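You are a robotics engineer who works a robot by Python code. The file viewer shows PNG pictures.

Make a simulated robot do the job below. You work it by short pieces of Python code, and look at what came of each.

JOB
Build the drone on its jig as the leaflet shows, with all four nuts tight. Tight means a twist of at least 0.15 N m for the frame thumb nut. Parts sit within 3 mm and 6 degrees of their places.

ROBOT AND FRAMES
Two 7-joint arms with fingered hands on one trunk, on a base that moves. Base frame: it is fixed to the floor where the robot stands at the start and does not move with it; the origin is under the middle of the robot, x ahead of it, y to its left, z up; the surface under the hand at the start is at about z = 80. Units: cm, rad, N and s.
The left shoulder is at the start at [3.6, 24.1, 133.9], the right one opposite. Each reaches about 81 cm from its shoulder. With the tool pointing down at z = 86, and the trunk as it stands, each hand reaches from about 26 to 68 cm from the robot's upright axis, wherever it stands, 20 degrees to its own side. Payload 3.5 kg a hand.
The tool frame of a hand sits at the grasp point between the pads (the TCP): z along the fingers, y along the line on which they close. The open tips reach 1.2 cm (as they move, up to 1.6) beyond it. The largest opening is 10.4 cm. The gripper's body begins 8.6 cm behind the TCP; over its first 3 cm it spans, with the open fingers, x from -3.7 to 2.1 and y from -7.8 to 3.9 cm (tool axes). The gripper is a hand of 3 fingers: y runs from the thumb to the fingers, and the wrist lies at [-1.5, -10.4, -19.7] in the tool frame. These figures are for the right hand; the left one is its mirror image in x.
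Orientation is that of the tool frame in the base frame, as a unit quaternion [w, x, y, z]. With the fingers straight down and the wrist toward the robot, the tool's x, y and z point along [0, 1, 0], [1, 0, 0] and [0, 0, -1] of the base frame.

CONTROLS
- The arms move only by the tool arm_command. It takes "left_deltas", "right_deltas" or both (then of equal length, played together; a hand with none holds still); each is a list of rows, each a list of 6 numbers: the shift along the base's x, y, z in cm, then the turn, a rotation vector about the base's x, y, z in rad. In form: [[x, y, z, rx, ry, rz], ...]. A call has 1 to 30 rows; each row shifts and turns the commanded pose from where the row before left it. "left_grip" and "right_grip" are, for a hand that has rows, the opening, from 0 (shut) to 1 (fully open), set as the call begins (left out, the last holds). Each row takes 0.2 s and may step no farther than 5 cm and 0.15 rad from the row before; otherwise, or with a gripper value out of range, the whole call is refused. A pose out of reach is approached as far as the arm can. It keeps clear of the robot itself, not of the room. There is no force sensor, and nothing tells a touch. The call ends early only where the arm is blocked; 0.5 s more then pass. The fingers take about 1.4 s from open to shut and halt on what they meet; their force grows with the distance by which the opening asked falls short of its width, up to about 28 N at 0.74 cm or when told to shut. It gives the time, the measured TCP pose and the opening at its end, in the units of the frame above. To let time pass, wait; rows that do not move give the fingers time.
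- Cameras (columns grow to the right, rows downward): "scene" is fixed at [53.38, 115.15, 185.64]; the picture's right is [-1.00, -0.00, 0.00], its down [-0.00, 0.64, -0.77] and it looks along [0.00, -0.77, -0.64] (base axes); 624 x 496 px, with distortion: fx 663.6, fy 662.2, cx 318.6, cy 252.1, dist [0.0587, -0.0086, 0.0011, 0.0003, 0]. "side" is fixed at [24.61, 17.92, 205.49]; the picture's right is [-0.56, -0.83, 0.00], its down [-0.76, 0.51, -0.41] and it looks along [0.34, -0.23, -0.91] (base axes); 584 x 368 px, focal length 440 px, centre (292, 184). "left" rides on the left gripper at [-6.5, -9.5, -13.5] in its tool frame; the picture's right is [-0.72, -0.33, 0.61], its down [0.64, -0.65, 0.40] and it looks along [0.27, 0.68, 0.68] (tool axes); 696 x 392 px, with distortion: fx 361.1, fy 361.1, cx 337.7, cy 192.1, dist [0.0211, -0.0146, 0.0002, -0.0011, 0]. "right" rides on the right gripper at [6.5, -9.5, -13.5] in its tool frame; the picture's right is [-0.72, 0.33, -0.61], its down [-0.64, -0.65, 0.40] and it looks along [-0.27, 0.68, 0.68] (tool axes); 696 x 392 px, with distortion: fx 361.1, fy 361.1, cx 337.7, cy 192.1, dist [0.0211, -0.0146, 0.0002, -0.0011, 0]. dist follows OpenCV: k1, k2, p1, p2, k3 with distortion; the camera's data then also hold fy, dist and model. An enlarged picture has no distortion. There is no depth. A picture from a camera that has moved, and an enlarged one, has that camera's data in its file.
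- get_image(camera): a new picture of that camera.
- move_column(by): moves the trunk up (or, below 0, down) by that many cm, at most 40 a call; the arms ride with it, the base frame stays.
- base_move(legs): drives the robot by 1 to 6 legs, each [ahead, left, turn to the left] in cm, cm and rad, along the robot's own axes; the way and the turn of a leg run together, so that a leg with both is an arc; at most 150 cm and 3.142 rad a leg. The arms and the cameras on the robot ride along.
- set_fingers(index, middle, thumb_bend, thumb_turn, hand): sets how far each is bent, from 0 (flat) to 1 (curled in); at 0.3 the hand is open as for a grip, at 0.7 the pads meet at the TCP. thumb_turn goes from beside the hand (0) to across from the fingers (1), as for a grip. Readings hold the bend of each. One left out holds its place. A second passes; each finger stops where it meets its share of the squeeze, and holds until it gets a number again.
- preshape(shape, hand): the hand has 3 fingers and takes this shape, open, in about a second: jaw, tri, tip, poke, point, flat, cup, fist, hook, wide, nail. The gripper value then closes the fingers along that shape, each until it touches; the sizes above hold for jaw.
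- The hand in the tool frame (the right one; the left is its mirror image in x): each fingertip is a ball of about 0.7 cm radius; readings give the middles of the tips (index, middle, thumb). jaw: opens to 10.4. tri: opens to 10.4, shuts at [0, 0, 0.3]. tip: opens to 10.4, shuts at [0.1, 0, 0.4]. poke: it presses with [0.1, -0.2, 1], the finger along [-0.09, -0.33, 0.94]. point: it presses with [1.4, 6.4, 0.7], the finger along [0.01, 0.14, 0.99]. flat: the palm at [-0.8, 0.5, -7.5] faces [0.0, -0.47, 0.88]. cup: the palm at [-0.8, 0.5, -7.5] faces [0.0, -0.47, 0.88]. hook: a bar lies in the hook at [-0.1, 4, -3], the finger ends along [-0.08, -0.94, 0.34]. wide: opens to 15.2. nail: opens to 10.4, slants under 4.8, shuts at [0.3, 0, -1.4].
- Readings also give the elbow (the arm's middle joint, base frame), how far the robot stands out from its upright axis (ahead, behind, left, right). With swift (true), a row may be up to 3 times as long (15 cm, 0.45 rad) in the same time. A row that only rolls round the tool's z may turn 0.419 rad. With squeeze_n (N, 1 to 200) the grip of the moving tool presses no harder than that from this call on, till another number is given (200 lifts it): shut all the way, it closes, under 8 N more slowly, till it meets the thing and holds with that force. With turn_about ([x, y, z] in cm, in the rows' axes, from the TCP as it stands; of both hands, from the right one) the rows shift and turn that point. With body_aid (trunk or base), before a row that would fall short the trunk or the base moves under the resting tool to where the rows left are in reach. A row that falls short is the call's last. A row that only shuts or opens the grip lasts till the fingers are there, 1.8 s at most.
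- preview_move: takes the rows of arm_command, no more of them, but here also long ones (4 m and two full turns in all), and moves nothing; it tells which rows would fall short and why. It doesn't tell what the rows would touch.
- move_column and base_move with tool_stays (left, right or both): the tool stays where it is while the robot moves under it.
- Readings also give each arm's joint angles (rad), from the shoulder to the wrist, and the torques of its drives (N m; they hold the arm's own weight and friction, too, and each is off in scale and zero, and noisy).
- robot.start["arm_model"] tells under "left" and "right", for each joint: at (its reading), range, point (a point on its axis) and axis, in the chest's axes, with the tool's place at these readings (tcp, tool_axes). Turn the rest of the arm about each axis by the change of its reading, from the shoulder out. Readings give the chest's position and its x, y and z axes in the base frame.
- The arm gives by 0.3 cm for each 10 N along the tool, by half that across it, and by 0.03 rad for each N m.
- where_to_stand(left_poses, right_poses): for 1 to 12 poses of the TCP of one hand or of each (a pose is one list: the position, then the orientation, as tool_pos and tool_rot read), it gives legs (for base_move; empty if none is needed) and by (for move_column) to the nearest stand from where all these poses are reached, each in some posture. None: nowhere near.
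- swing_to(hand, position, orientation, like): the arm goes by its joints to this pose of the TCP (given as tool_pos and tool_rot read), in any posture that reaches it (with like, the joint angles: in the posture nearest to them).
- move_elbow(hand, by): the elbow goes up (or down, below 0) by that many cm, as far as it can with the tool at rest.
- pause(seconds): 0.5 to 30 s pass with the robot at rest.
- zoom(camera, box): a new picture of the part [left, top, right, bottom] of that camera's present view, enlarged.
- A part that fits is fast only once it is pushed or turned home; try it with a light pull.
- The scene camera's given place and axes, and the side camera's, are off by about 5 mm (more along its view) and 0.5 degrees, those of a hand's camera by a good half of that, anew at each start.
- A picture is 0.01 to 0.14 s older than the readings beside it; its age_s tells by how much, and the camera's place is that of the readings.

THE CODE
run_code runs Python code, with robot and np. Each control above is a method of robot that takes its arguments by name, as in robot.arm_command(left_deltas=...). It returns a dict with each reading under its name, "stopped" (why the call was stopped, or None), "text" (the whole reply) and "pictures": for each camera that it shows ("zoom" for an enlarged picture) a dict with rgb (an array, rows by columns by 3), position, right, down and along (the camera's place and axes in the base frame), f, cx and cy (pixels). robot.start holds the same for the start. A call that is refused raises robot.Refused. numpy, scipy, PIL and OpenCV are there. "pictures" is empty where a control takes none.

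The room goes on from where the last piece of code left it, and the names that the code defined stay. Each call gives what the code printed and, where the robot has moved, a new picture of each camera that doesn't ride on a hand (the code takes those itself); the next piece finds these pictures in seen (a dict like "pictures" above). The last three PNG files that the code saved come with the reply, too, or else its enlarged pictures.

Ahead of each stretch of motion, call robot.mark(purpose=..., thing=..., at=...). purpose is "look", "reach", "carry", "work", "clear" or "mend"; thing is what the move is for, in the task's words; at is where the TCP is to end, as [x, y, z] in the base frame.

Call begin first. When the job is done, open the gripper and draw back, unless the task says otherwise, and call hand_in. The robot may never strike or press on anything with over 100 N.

Request:
begin()

```text
The code runs in /workdir/runs/start0.
time_s: 0.0
left_tool_pos: [47.12, 3.93, 121.55]
left_tool_rot: [0.001, 0.707, 0.707, 0.0]
left_width: 10.36
left_shape: jaw
left_bend: [0.3, 0.3, 0.3, 0.97]
left_fingertips: [[-0.55, 5.81, 0.3], [1.12, 5.87, 0.38], [0.06, -5.9, 0.21]]
left_joint angles: [1.29, 0.223, -0.949, 1.892, 0.674, -2.011, 1.14]
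left_joint torques: [13.63, -0.22, 5.67, 1.49, -0.29, 0.26, 0.02]
left_elbow: [32.53, 28.14, 125.82]
right_tool_pos: [42.02, -36.09, 105.65]
right_tool_rot: [0.0, 0.707, 0.707, 0.0]
right_width: 10.32
right_shape: jaw
right_bend: [0.3, 0.3, 0.3, 0.97]
right_fingertips: [[0.53, 5.8, 0.33], [-1.15, 5.89, 0.41], [0.07, -5.85, 0.26]]
right_joint angles: [0.098, 0.977, -0.026, 2.173, 0.761, -1.356, 0.515]
right_joint torques: [6.48, 7.62, 4.82, 2.75, -0.19, 0.56, 0.06]
right_elbow: [7.43, -48.86, 117.41]
trunk travel left (down, up): [-43.4, 32.0]
robot x, y, heading: [-0.09, -0.11, 0.001]
stands out: [54.7, 24.0, 34.9, 56.8]
chest position: [1.71, 0.02, 133.96]
chest axes: [[0.999, 0.0, -0.0456], [0.0, 1.0, 0.0], [0.0456, 0.0, 0.999]]
at 0 s; pictures: scene, side
```

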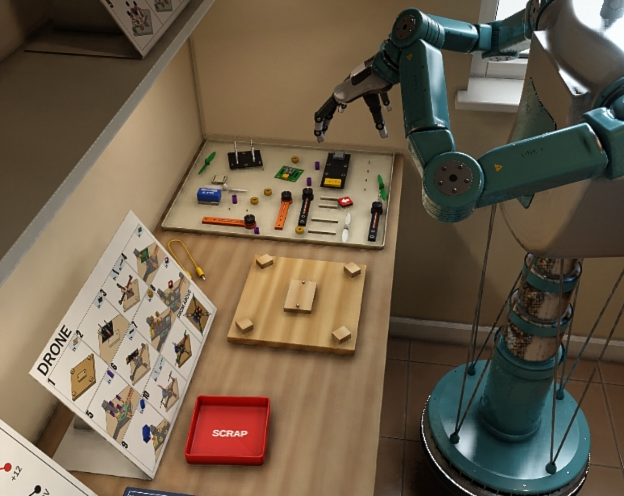

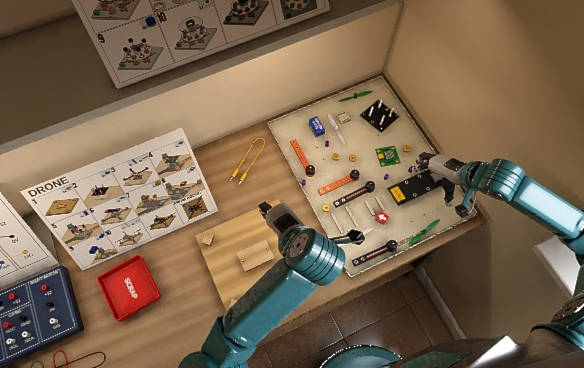

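```python
from PIL import Image
import cv2, json
def save(p,name):
    Image.fromarray(np.asarray(p['rgb'] if isinstance(p,dict) else p).astype(np.uint8)).save(name)
r=robot.zoom(camera='side',box=[15,120,225,275]); print(r['text']); save(r['pictures']['zoom'],'a.png'); print(r['pictures']['zoom']['rgb'].shape)
r=robot.get_image(camera='left'); print(r['text']); save(r['pictures']['left'],'b.png')
r=robot.get_image(camera='right'); save(r['pictures']['right'],'c.png')
print({k:v for k,v in robot.start.items() if k not in ('pictures',)})
```

```text
2.37 times; it has an f, cx and cy of its own
(368, 584, 3)
taken
{'stopped': None, 'text': 'time_s: 0.0\nleft_tool_pos: [47.12, 3.93, 121.55]\nleft_tool_rot: [0.001, 0.707, 0.707, 0.0]\nleft_width: 10.36\nleft_shape: jaw\nleft_bend: [0.3, 0.3, 0.3, 0.97]\nleft_fingertips: [[-0.55, 5.81, 0.3], [1.12, 5.87, 0.38], [0.06, -5.9, 0.21]]\nleft_joint angles: [1.29, 0.223, -0.949, 1.892, 0.674, -2.011, 1.14]\nleft_joint torques: [13.63, -0.22, 5.67, 1.49, -0.29, 0.26, 0.02]\nleft_elbow: [32.53, 28.14, 125.82]\nright_tool_pos: [42.02, -36.09, 105.65]\nright_tool_rot: [0.0, 0.707, 0.707, 0.0]\nright_width: 10.32\nright_shape: jaw\nright_bend: [0.3, 0.3, 0.3, 0.97]\nright_fingertips: [[0.53, 5.8, 0.33], [-1.15, 5.89, 0.41], [0.07, -5.85, 0.26]]\nright_joint angles: [0.098, 0.977, -0.026, 2.173, 0.761, -1.356, 0.515]\nright_joint torques: [6.48, 7.62, 4.82, 2.75, -0.19, 0.56, 0.06]\nright_elbow: [7.43, -48.86, 117.41]\ntrunk travel left (down, up): [-43.4, 32.0]\nrobot x, y, heading: [-0.09, -0.11, 0.001]\nstands out: [54.7, 24.0, 34.9, 56.8]\nchest position: [1.71, 0.02, 133.96]\nchest axes: [[0.999, 0.0, -0.0456], [0.0, 1.0, 0.0], [0.0456, 0.0, 0.999]]', 'time_s': 0.0, 'left_tool_pos': [47.12, 3.93, 121.55], 'left_tool_rot': [0.001, 0.707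, 0.707, 0.0], 'left_width': 10.36, 'left_shape': 'jaw', 'left_bend': [0.3, 0.3, 0.3, 0.97], 'left_fingertips': [[-0.55, 5.81, 0.3], [1.12, 5.87, 0.38], [0.06, -5.9, 0.21]], 'left_joint angles': [1.29, 0.223, -0.949, 1.892, 0.674, -2.011, 1.14], 'left_joint torques': [13.63, -0.22, 5.67, 1.49, -0.29, 0.26, 0.02], 'left_elbow': [32.53, 28.14, 125.82], 'right_tool_pos': [42.02, -36.09, 105.65], 'right_tool_rot': [0.0, 0.707, 0.707, 0.0], 'right_width': 10.32, 'right_shape': 'jaw', 'right_bend': [0.3, 0.3, 0.3, 0.97], 'right_fingertips': [[0.53, 5.8, 0.33], [-1.15, 5.89, 0.41], [0.07, -5.85, 0.26]], 'right_joint angles': [0.098, 0.977, -0.026, 2.173, 0.761, -1.356, 0.515], 'right_joint torques': [6.48, 7.62, 4.82, 2.75, -0.19, 0.56, 0.06], 'right_elbow': [7.43, -48.86, 117.41], 'trunk travel left (down, up)': [-43.4, 32.0], 'robot x, y, heading': [-0.09, -0.11, 0.001], 'stands out': [54.7, 24.0, 34.9, 56.8], 'chest position': [1.71, 0.02, 133.96], 'chest axes': [[0.999, 0.0, -0.0456], [0.0, 1.0, 0.0], [0.0456, 0.0, 0.999]], 'arm_model': {'left': {'at': [1.29015, 0.22323, -0.94946, 1.89211, 0.67335, -2.0101, 1.13918], 'range': [[-1.15192, 2.96706], [-0.40143, 2.56563], [-2.56563, 2.56563], [0.03491, 2.51327], [-2.86234, 2.86234], [-2.00713, 2.00713], [-3.00197, 3.00197]], 'point': [[2.0, 17.35, 0.0], [2.0, 24.05, 0.0], [10.48, 26.05, -2.44], [31.22, 28.45, -6.68], [34.27, 21.01, -1.89], [34.67, 5.44, 8.88], [38.17, 5.44, 4.64]], 'axis': [[0.0, -1.0, 0.0], [0.277, 0.0, 0.9609], [-0.937, -0.2213, 0.2701], [-0.1014, -0.5677, -0.8169], [-0.0212, 0.8222, -0.5688], [-0.6996, -0.4186, -0.5791], [-0.6374, -0.0006, 0.7705]], 'slides': [False, False, False, False, False, False, False], 'tcp': [46.0, 3.94, -10.35], 'tool_axes': [[-0.0007, 1.0, 0.0003], [0.999, 0.0007, 0.0454], [0.0454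, 0.0003, -0.999]]}, 'right': {'at': [0.09844, 0.97826, -0.02531, 2.17259, 0.76027, -1.35664, 0.51452], 'range': [[-1.15192, 2.96706], [-0.40143, 2.56563], [-2.56563, 2.56563], [0.03491, 2.51327], [-2.86234, 2.86234], [-2.00713, 2.00713], [-3.00197, 3.00197]], 'point': [[2.0, -17.35, 0.0], [2.0, -24.05, 0.0], [2.5, -31.56, -5.03], [6.52, -49.03, -16.54], [15.31, -46.68, -14.36], [30.28, -37.57, -7.2], [33.79, -37.57, -11.43]], 'axis': [[0.0, -1.0, 0.0], [-0.9952, 0.0, -0.0982], [0.0549, -0.8295, -0.5558], [-0.0563, -0.5583, 0.8277], [0.7907, 0.4813, 0.3784], [0.3793, -0.8703, 0.3142], [0.6376, -0.0002, -0.7704]], 'slides': [False, False, False, False, False, False, False], 'tcp': [41.62, -36.07, -26.43], 'tool_axes': [[-0.0003, 1.0, -0.0005], [0.999, 0.0003, 0.0456], [0.0456, -0.0005, -0.999]]}}}
at 0 s; pictures: a.png, b.png, c.png
```

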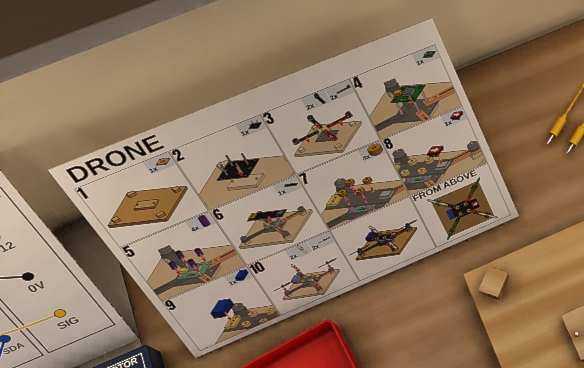

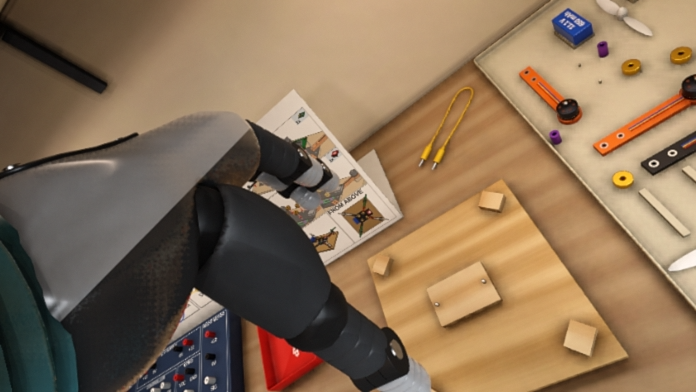

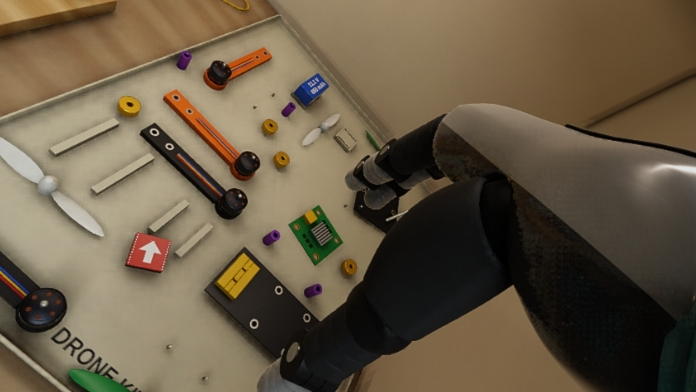

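```python
def Z(cam,box,name=None,scale=1):
    r=robot.zoom(camera=cam,box=[float(b) for b in box]); p=r['pictures']['zoom']
    if name:
        im=Image.fromarray(p['rgb'])
        if scale!=1: im=im.resize((int(im.width*scale),int(im.height*scale)),Image.LANCZOS)
        im.save(name)
    return p
Z('side',[30,165,125,225],'a.png',2)
Z('side',[110,140,205,200],'b.png',2)
Z('side',[45,207,140,267],'c.png',2)
```

```text
at 0 s; pictures: a.png, b.png, c.png
```

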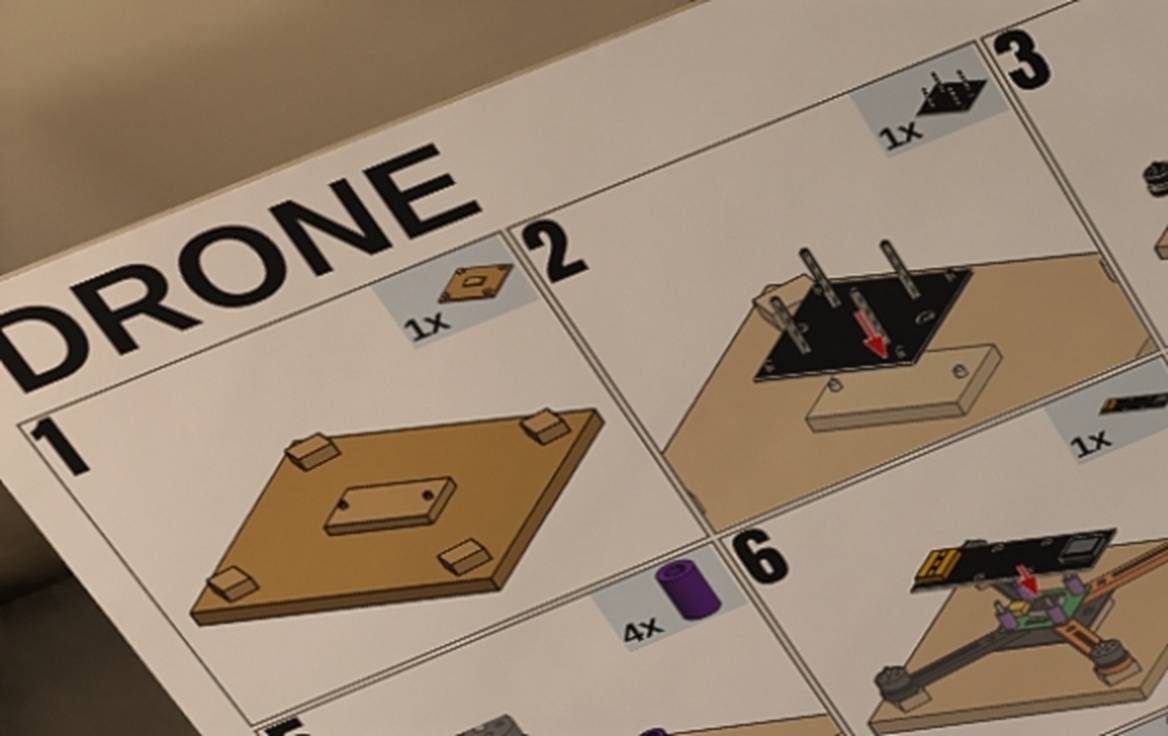

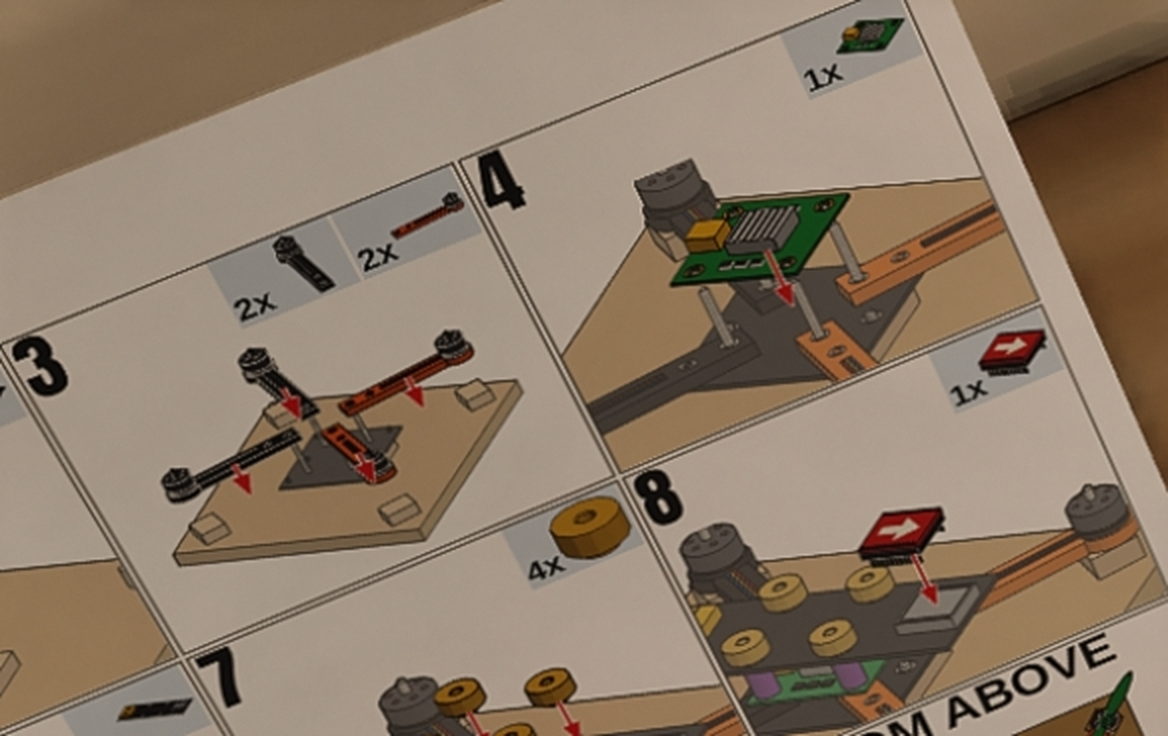

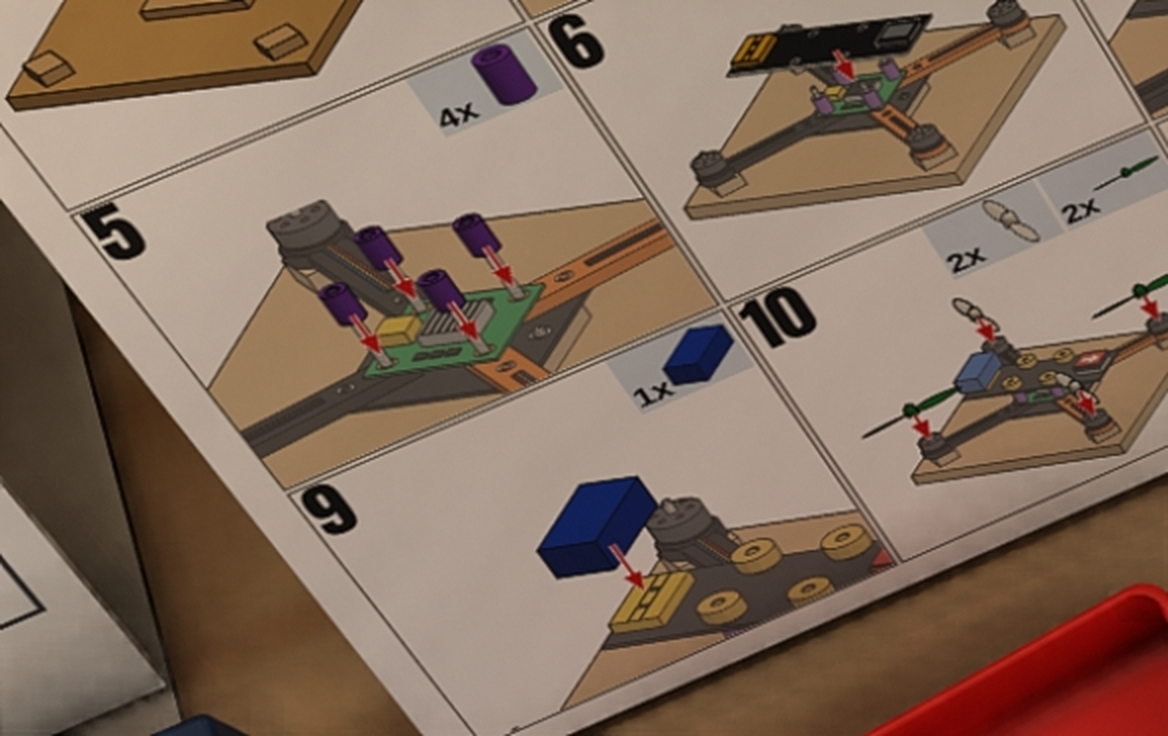

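```python
Z('side',[125,175,220,235],'a.png',2)
Z('scene',[30,320,170,480],'b.png',2)
Z('scene',[90,220,225,380],'c.png',2)
```

```text
at 0 s; pictures: a.png, b.png, c.png
```

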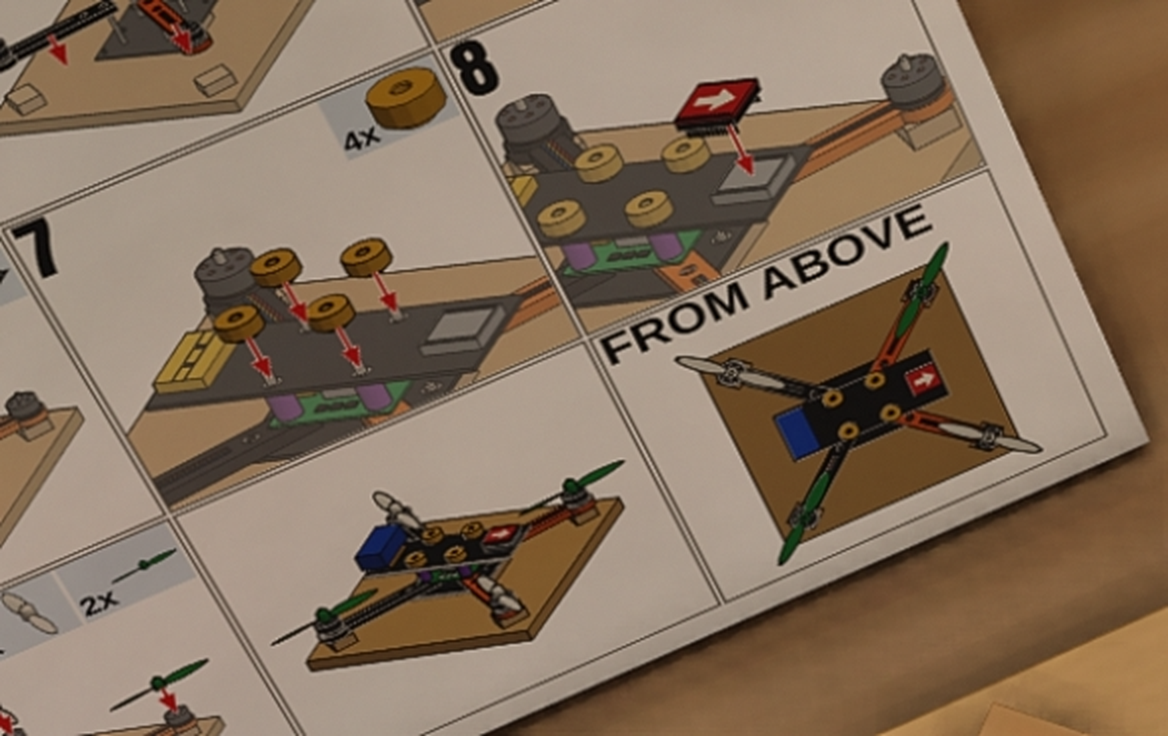

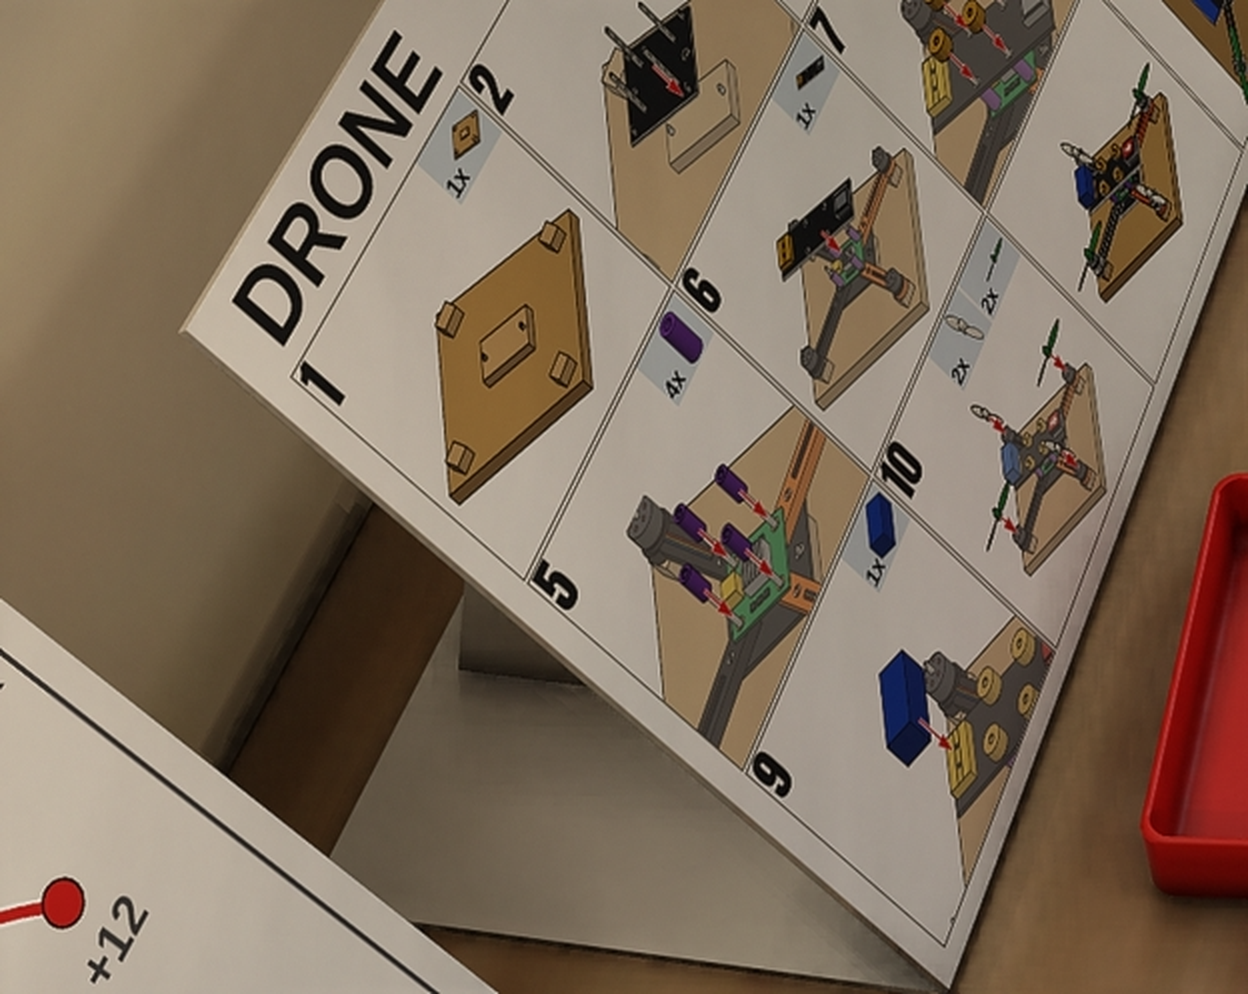

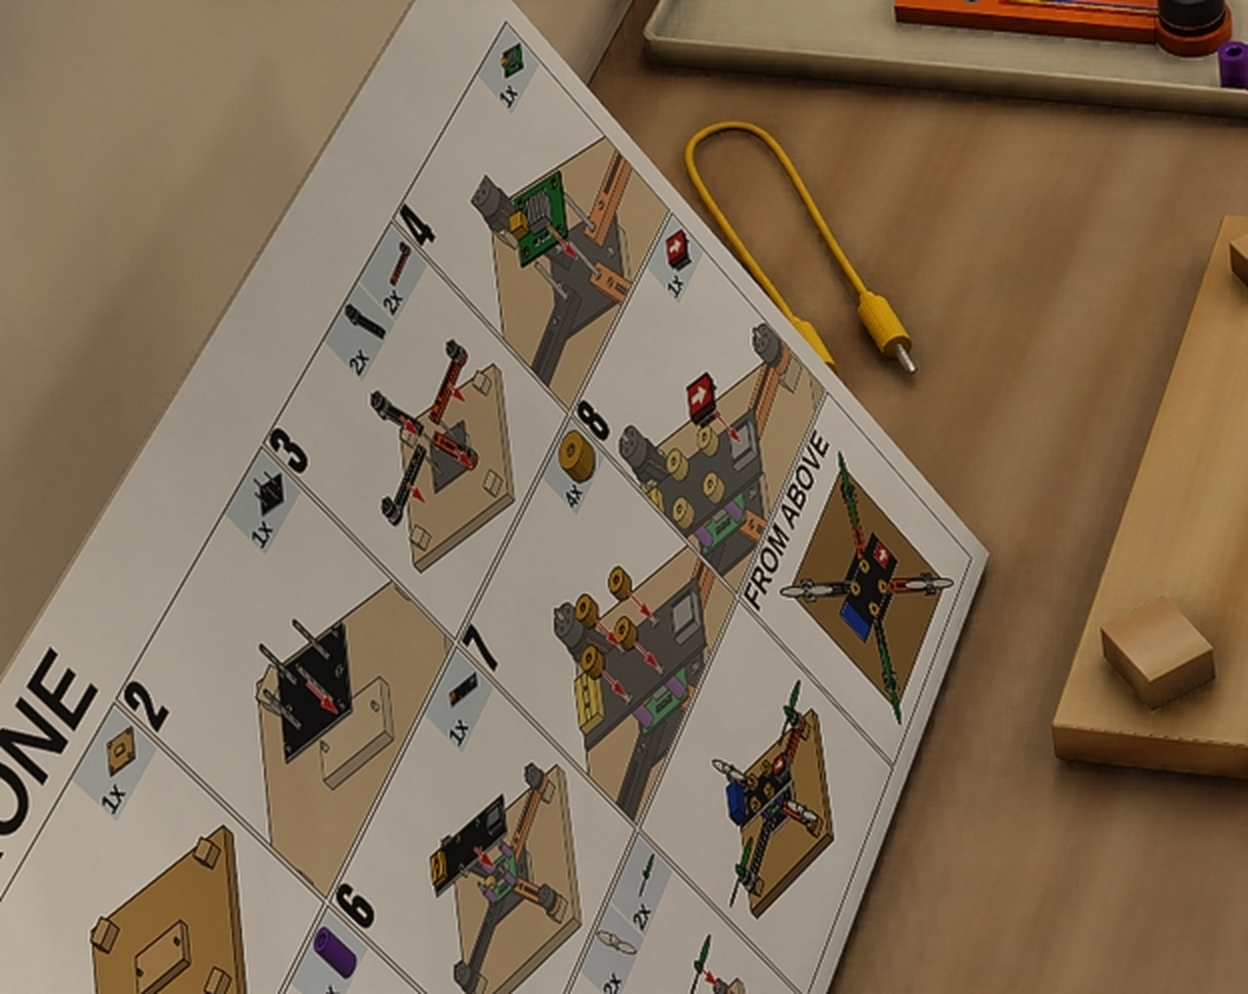

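```python
Z('scene',[155,130,285,250],'a.png',2)
Z('scene',[270,135,400,255],'b.png',2)
Z('scene',[220,240,380,365],'c.png',2)
```

```text
at 0 s; pictures: a.png, b.png, c.png
```

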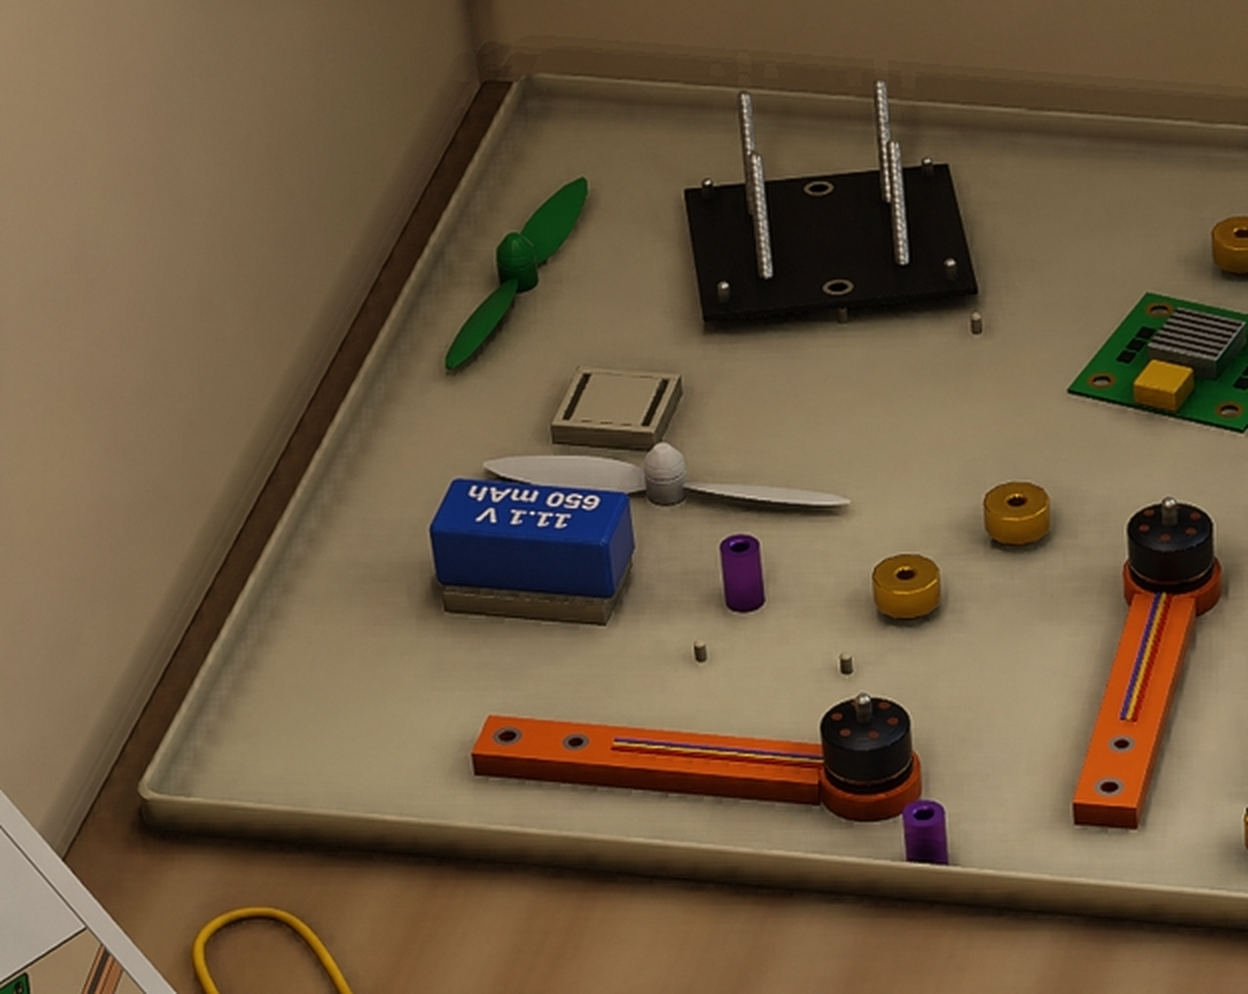

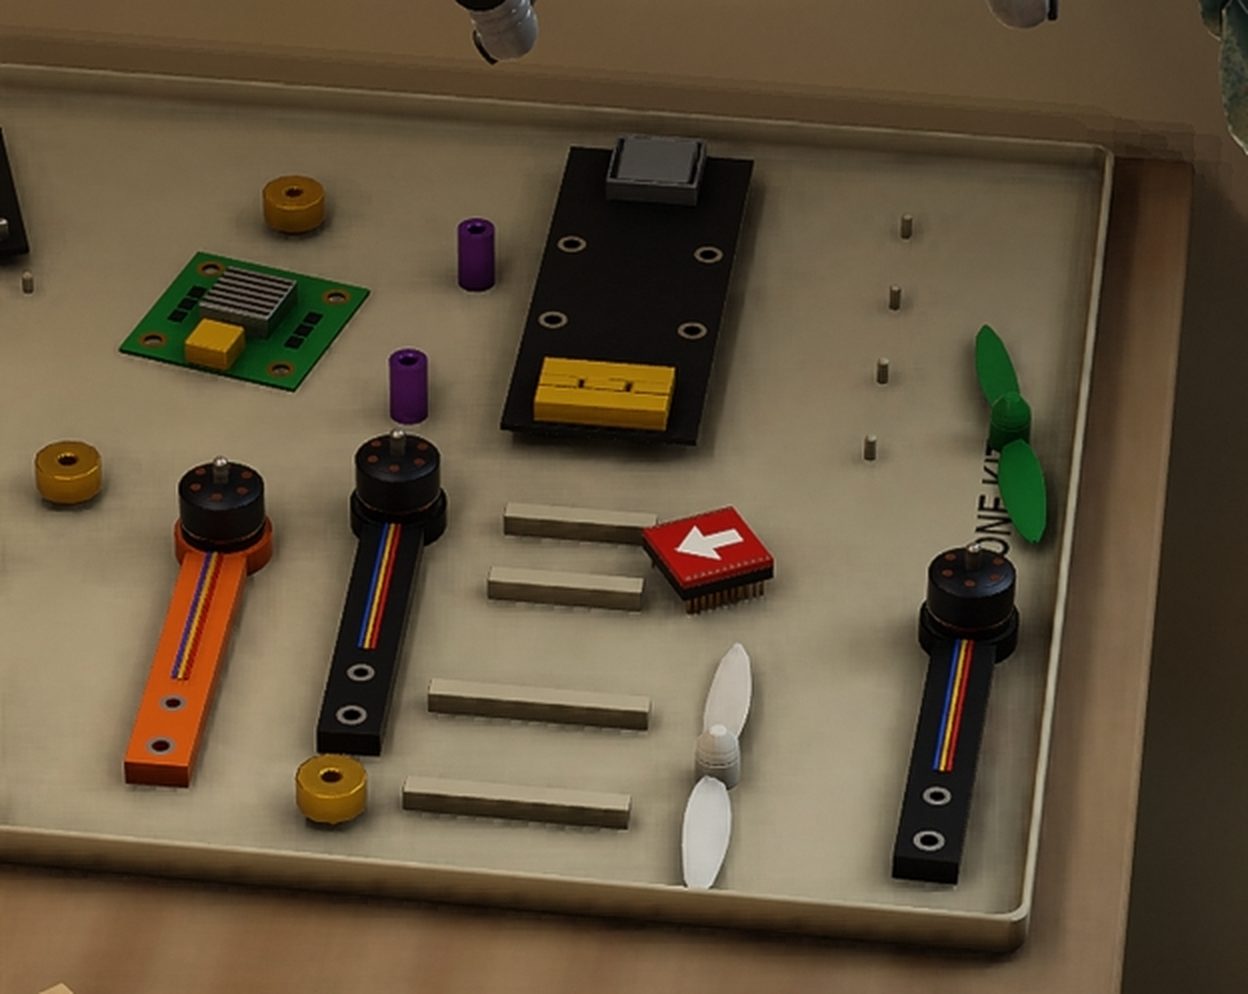

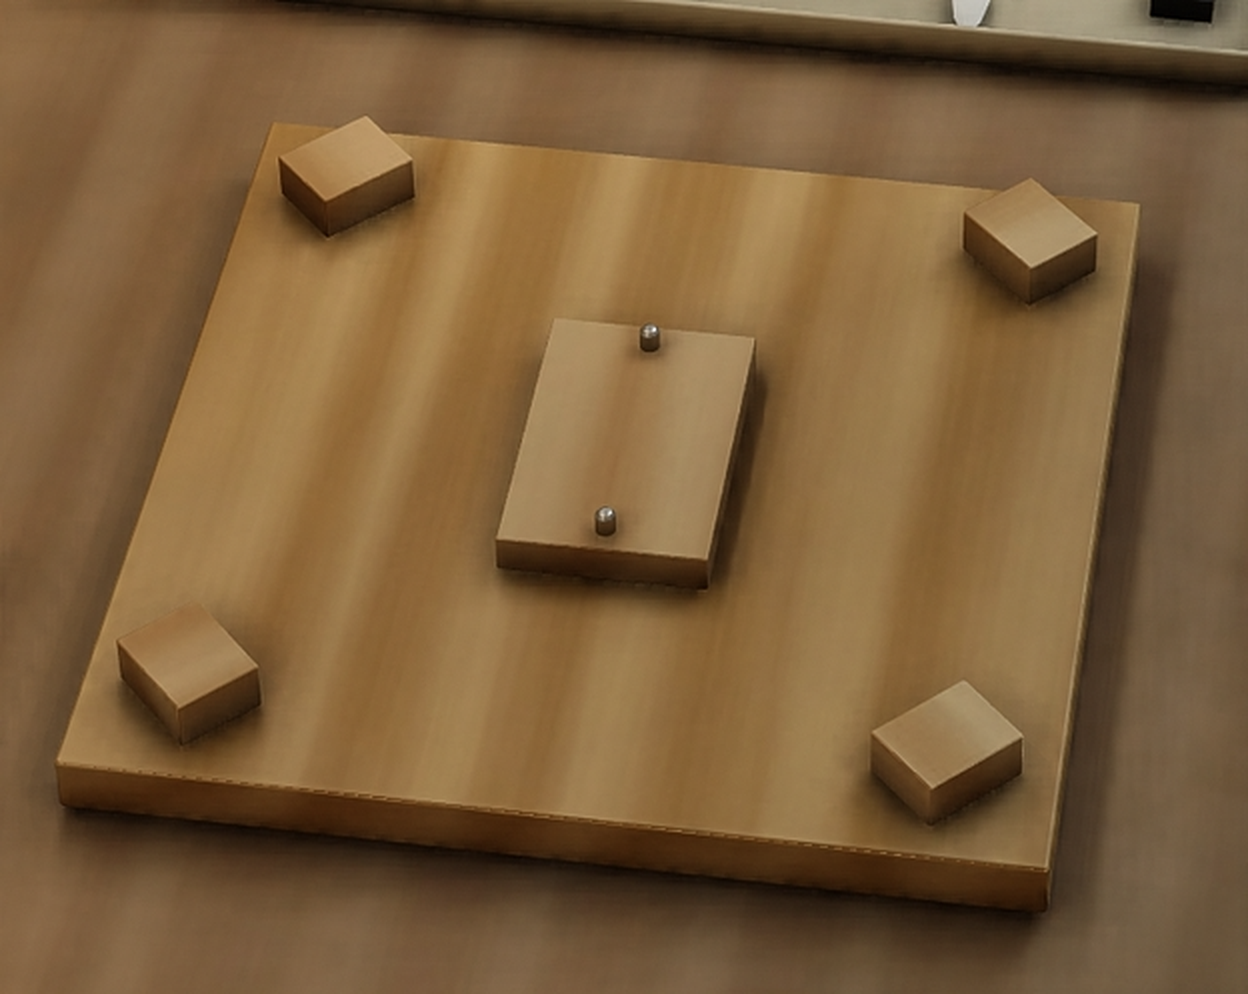

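```python
Z('side',[275,75,435,175],'a.png',2)
Z('side',[295,140,455,240],'b.png',2)
Z('side',[320,185,480,285],'c.png',2)
```

```text
at 0 s; pictures: a.png, b.png, c.png
```

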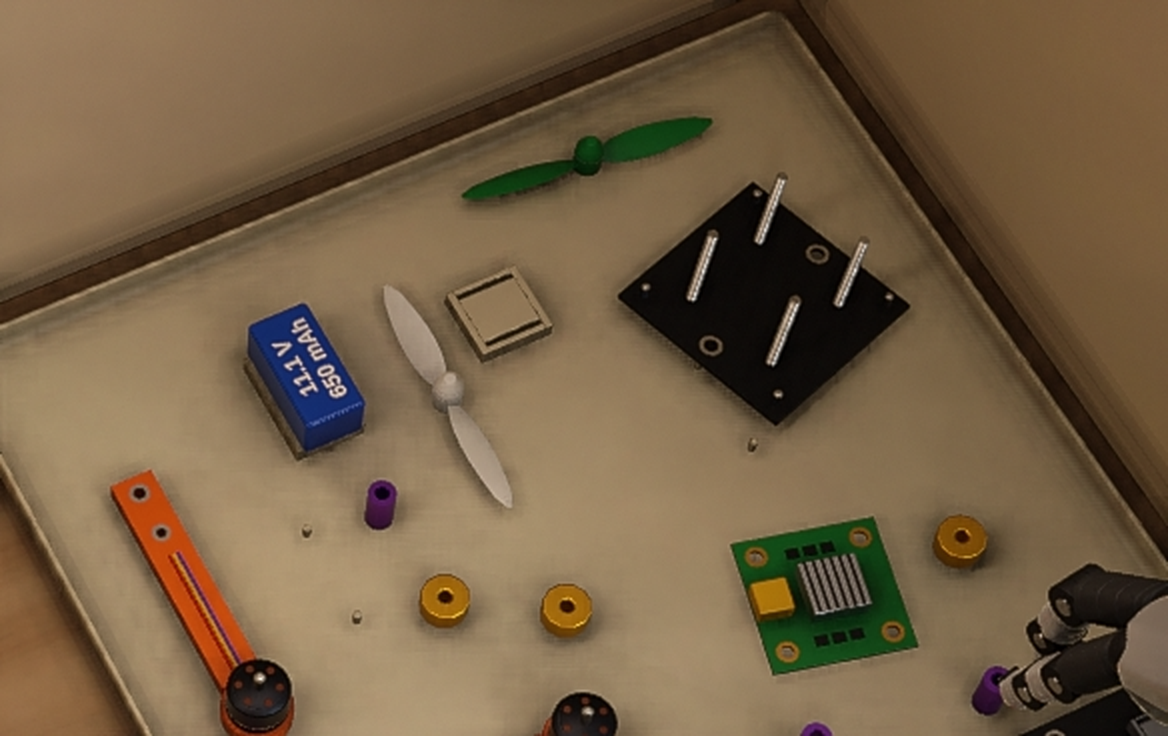

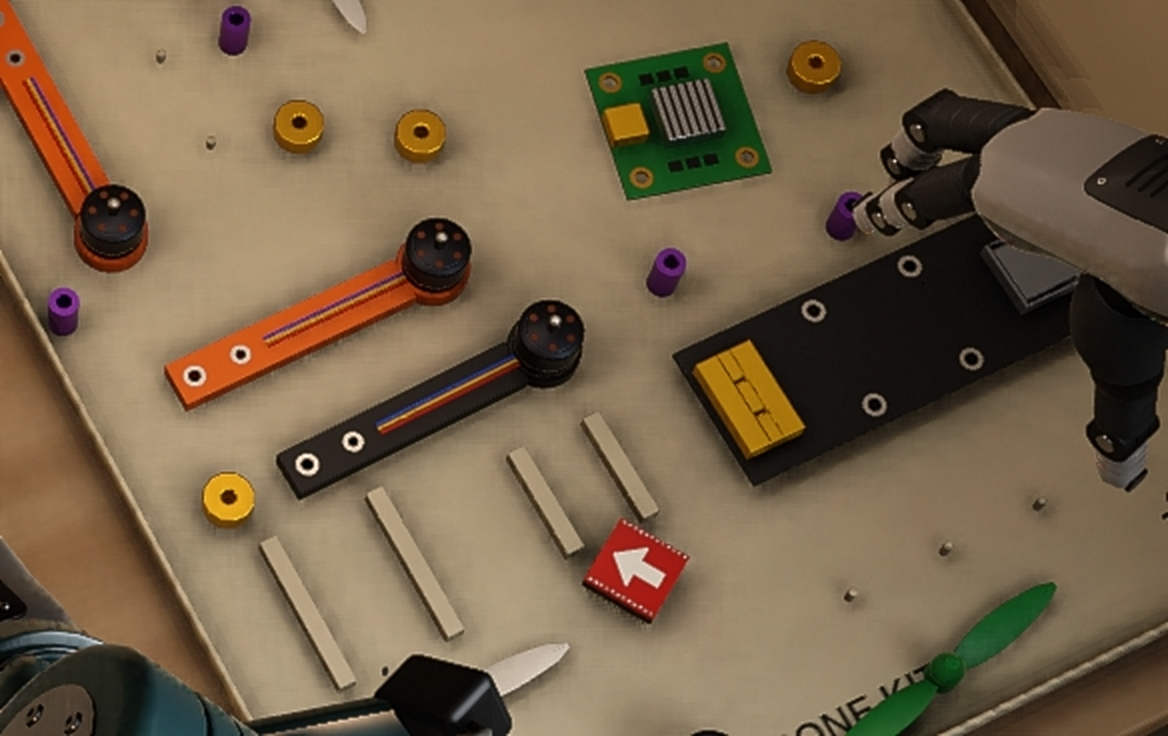

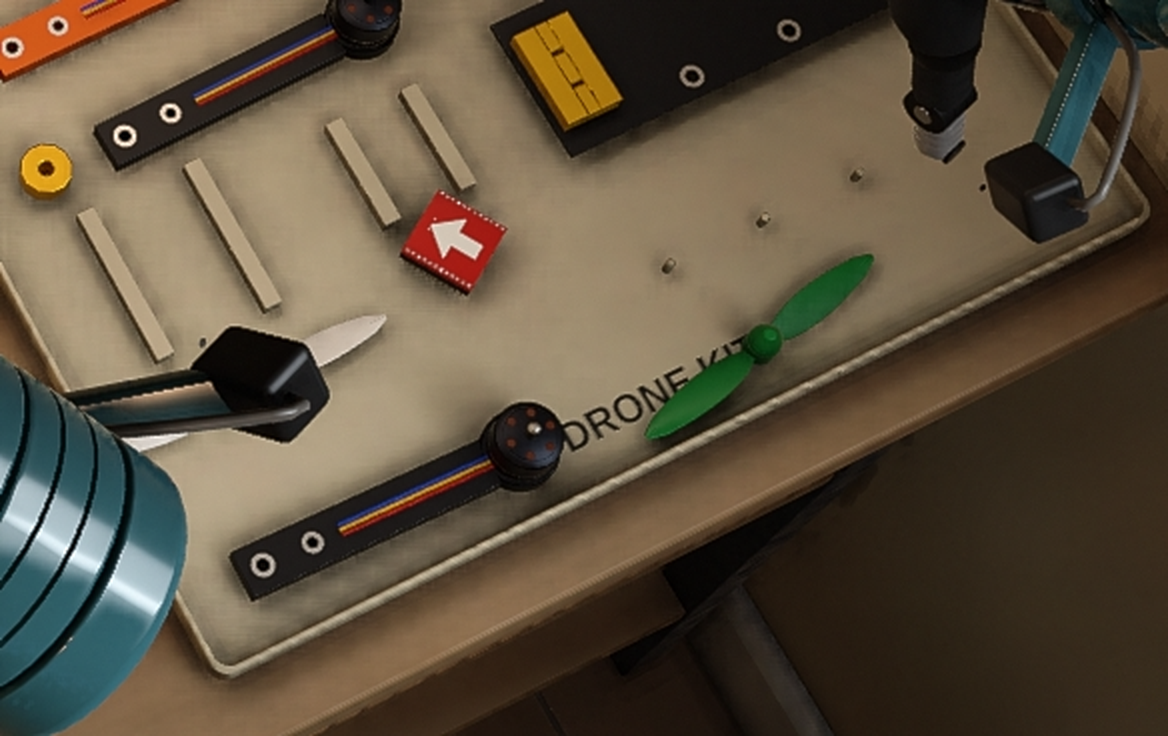

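```python
import time
from scipy.spatial.transform import Rotation as Rot
from scipy.optimize import least_squares
np.set_printoptions(precision=3,suppress=True,linewidth=160)
for c in ['scene','side','left','right']:
    p=robot.get_image(camera=c)['pictures'][c]
    print(c,{k:v for k,v in p.items() if k!='rgb'})
p=Z('scene',[200,140,304,222]); print({k:v for k,v in p.items() if k!='rgb'})
p=Z('right',[200,140,316,205]); print({k:v for k,v in p.items() if k!='rgb'})
print([m for m in dir(robot) if not m.startswith('_')])
```

```text
scene {'position': array([ 53.38, 115.15, 185.64]), 'right': array([-1.   , -0.003,  0.   ]), 'down': array([-0.002,  0.643, -0.765]), 'along': array([ 0.002, -0.765, -0.643]), 'f': 663.6, 'cx': 318.6, 'cy': 252.1, 'fy': 662.2, 'dist': array([ 0.059, -0.009,  0.001,  0.   ,  0.   ]), 'model': 'radial', 'age_s': 0.053}
side {'position': array([ 24.61,  17.92, 205.49]), 'right': array([-0.556, -0.831,  0.   ]), 'down': array([-0.757,  0.507, -0.412]), 'along': array([ 0.343, -0.23 , -0.911]), 'f': 439.9, 'cx': 292.0, 'cy': 184.0, 'age_s': 0.064}
left {'position': array([ 37.67,  -2.78, 135.1 ]), 'right': array([-0.325, -0.719, -0.614]), 'down': array([-0.653,  0.64 , -0.404]), 'along': array([ 0.684,  0.27 , -0.678]), 'f': 361.1, 'cx': 337.7, 'cy': 192.1, 'fy': 361.1, 'dist': array([ 0.021, -0.015,  0.   , -0.001,  0.   ]), 'model': 'radial', 'age_s': 0.05}
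right {'position': array([ 32.52, -29.7 , 119.05]), 'right': array([ 0.326, -0.72 ,  0.613]), 'down': array([-0.653, -0.64 , -0.405]), 'along': array([ 0.684, -0.268, -0.678]), 'f': 361.1, 'cx': 337.7, 'cy': 192.1, 'fy': 361.1, 'dist': array([ 0.021, -0.015,  0.   , -0.001,  0.   ]), 'model': 'radial', 'age_s': 0.026}
{'position': array([ 53.38, 115.15, 185.64]), 'right': array([-1.   , -0.003,  0.   ]), 'down': array([-0.002,  0.643, -0.765]), 'along': array([ 0.002, -0.765, -0.643]), 'f': 3987.1, 'cx': 711.4, 'cy': 675.9, 'age_s': 0.053}
{'position': array([ 32.52, -29.7 , 119.05]), 'right': array([ 0.326, -0.72 ,  0.613]), 'down': array([-0.653, -0.64 , -0.405]), 'along': array([ 0.684, -0.268, -0.678]), 'f': 2164.5, 'cx': 823.8, 'cy': 311.9, 'age_s': 0.026}
['Refused', 'start']
at 0 s; pictures: 021_zoom.png, 022_zoom.png
```

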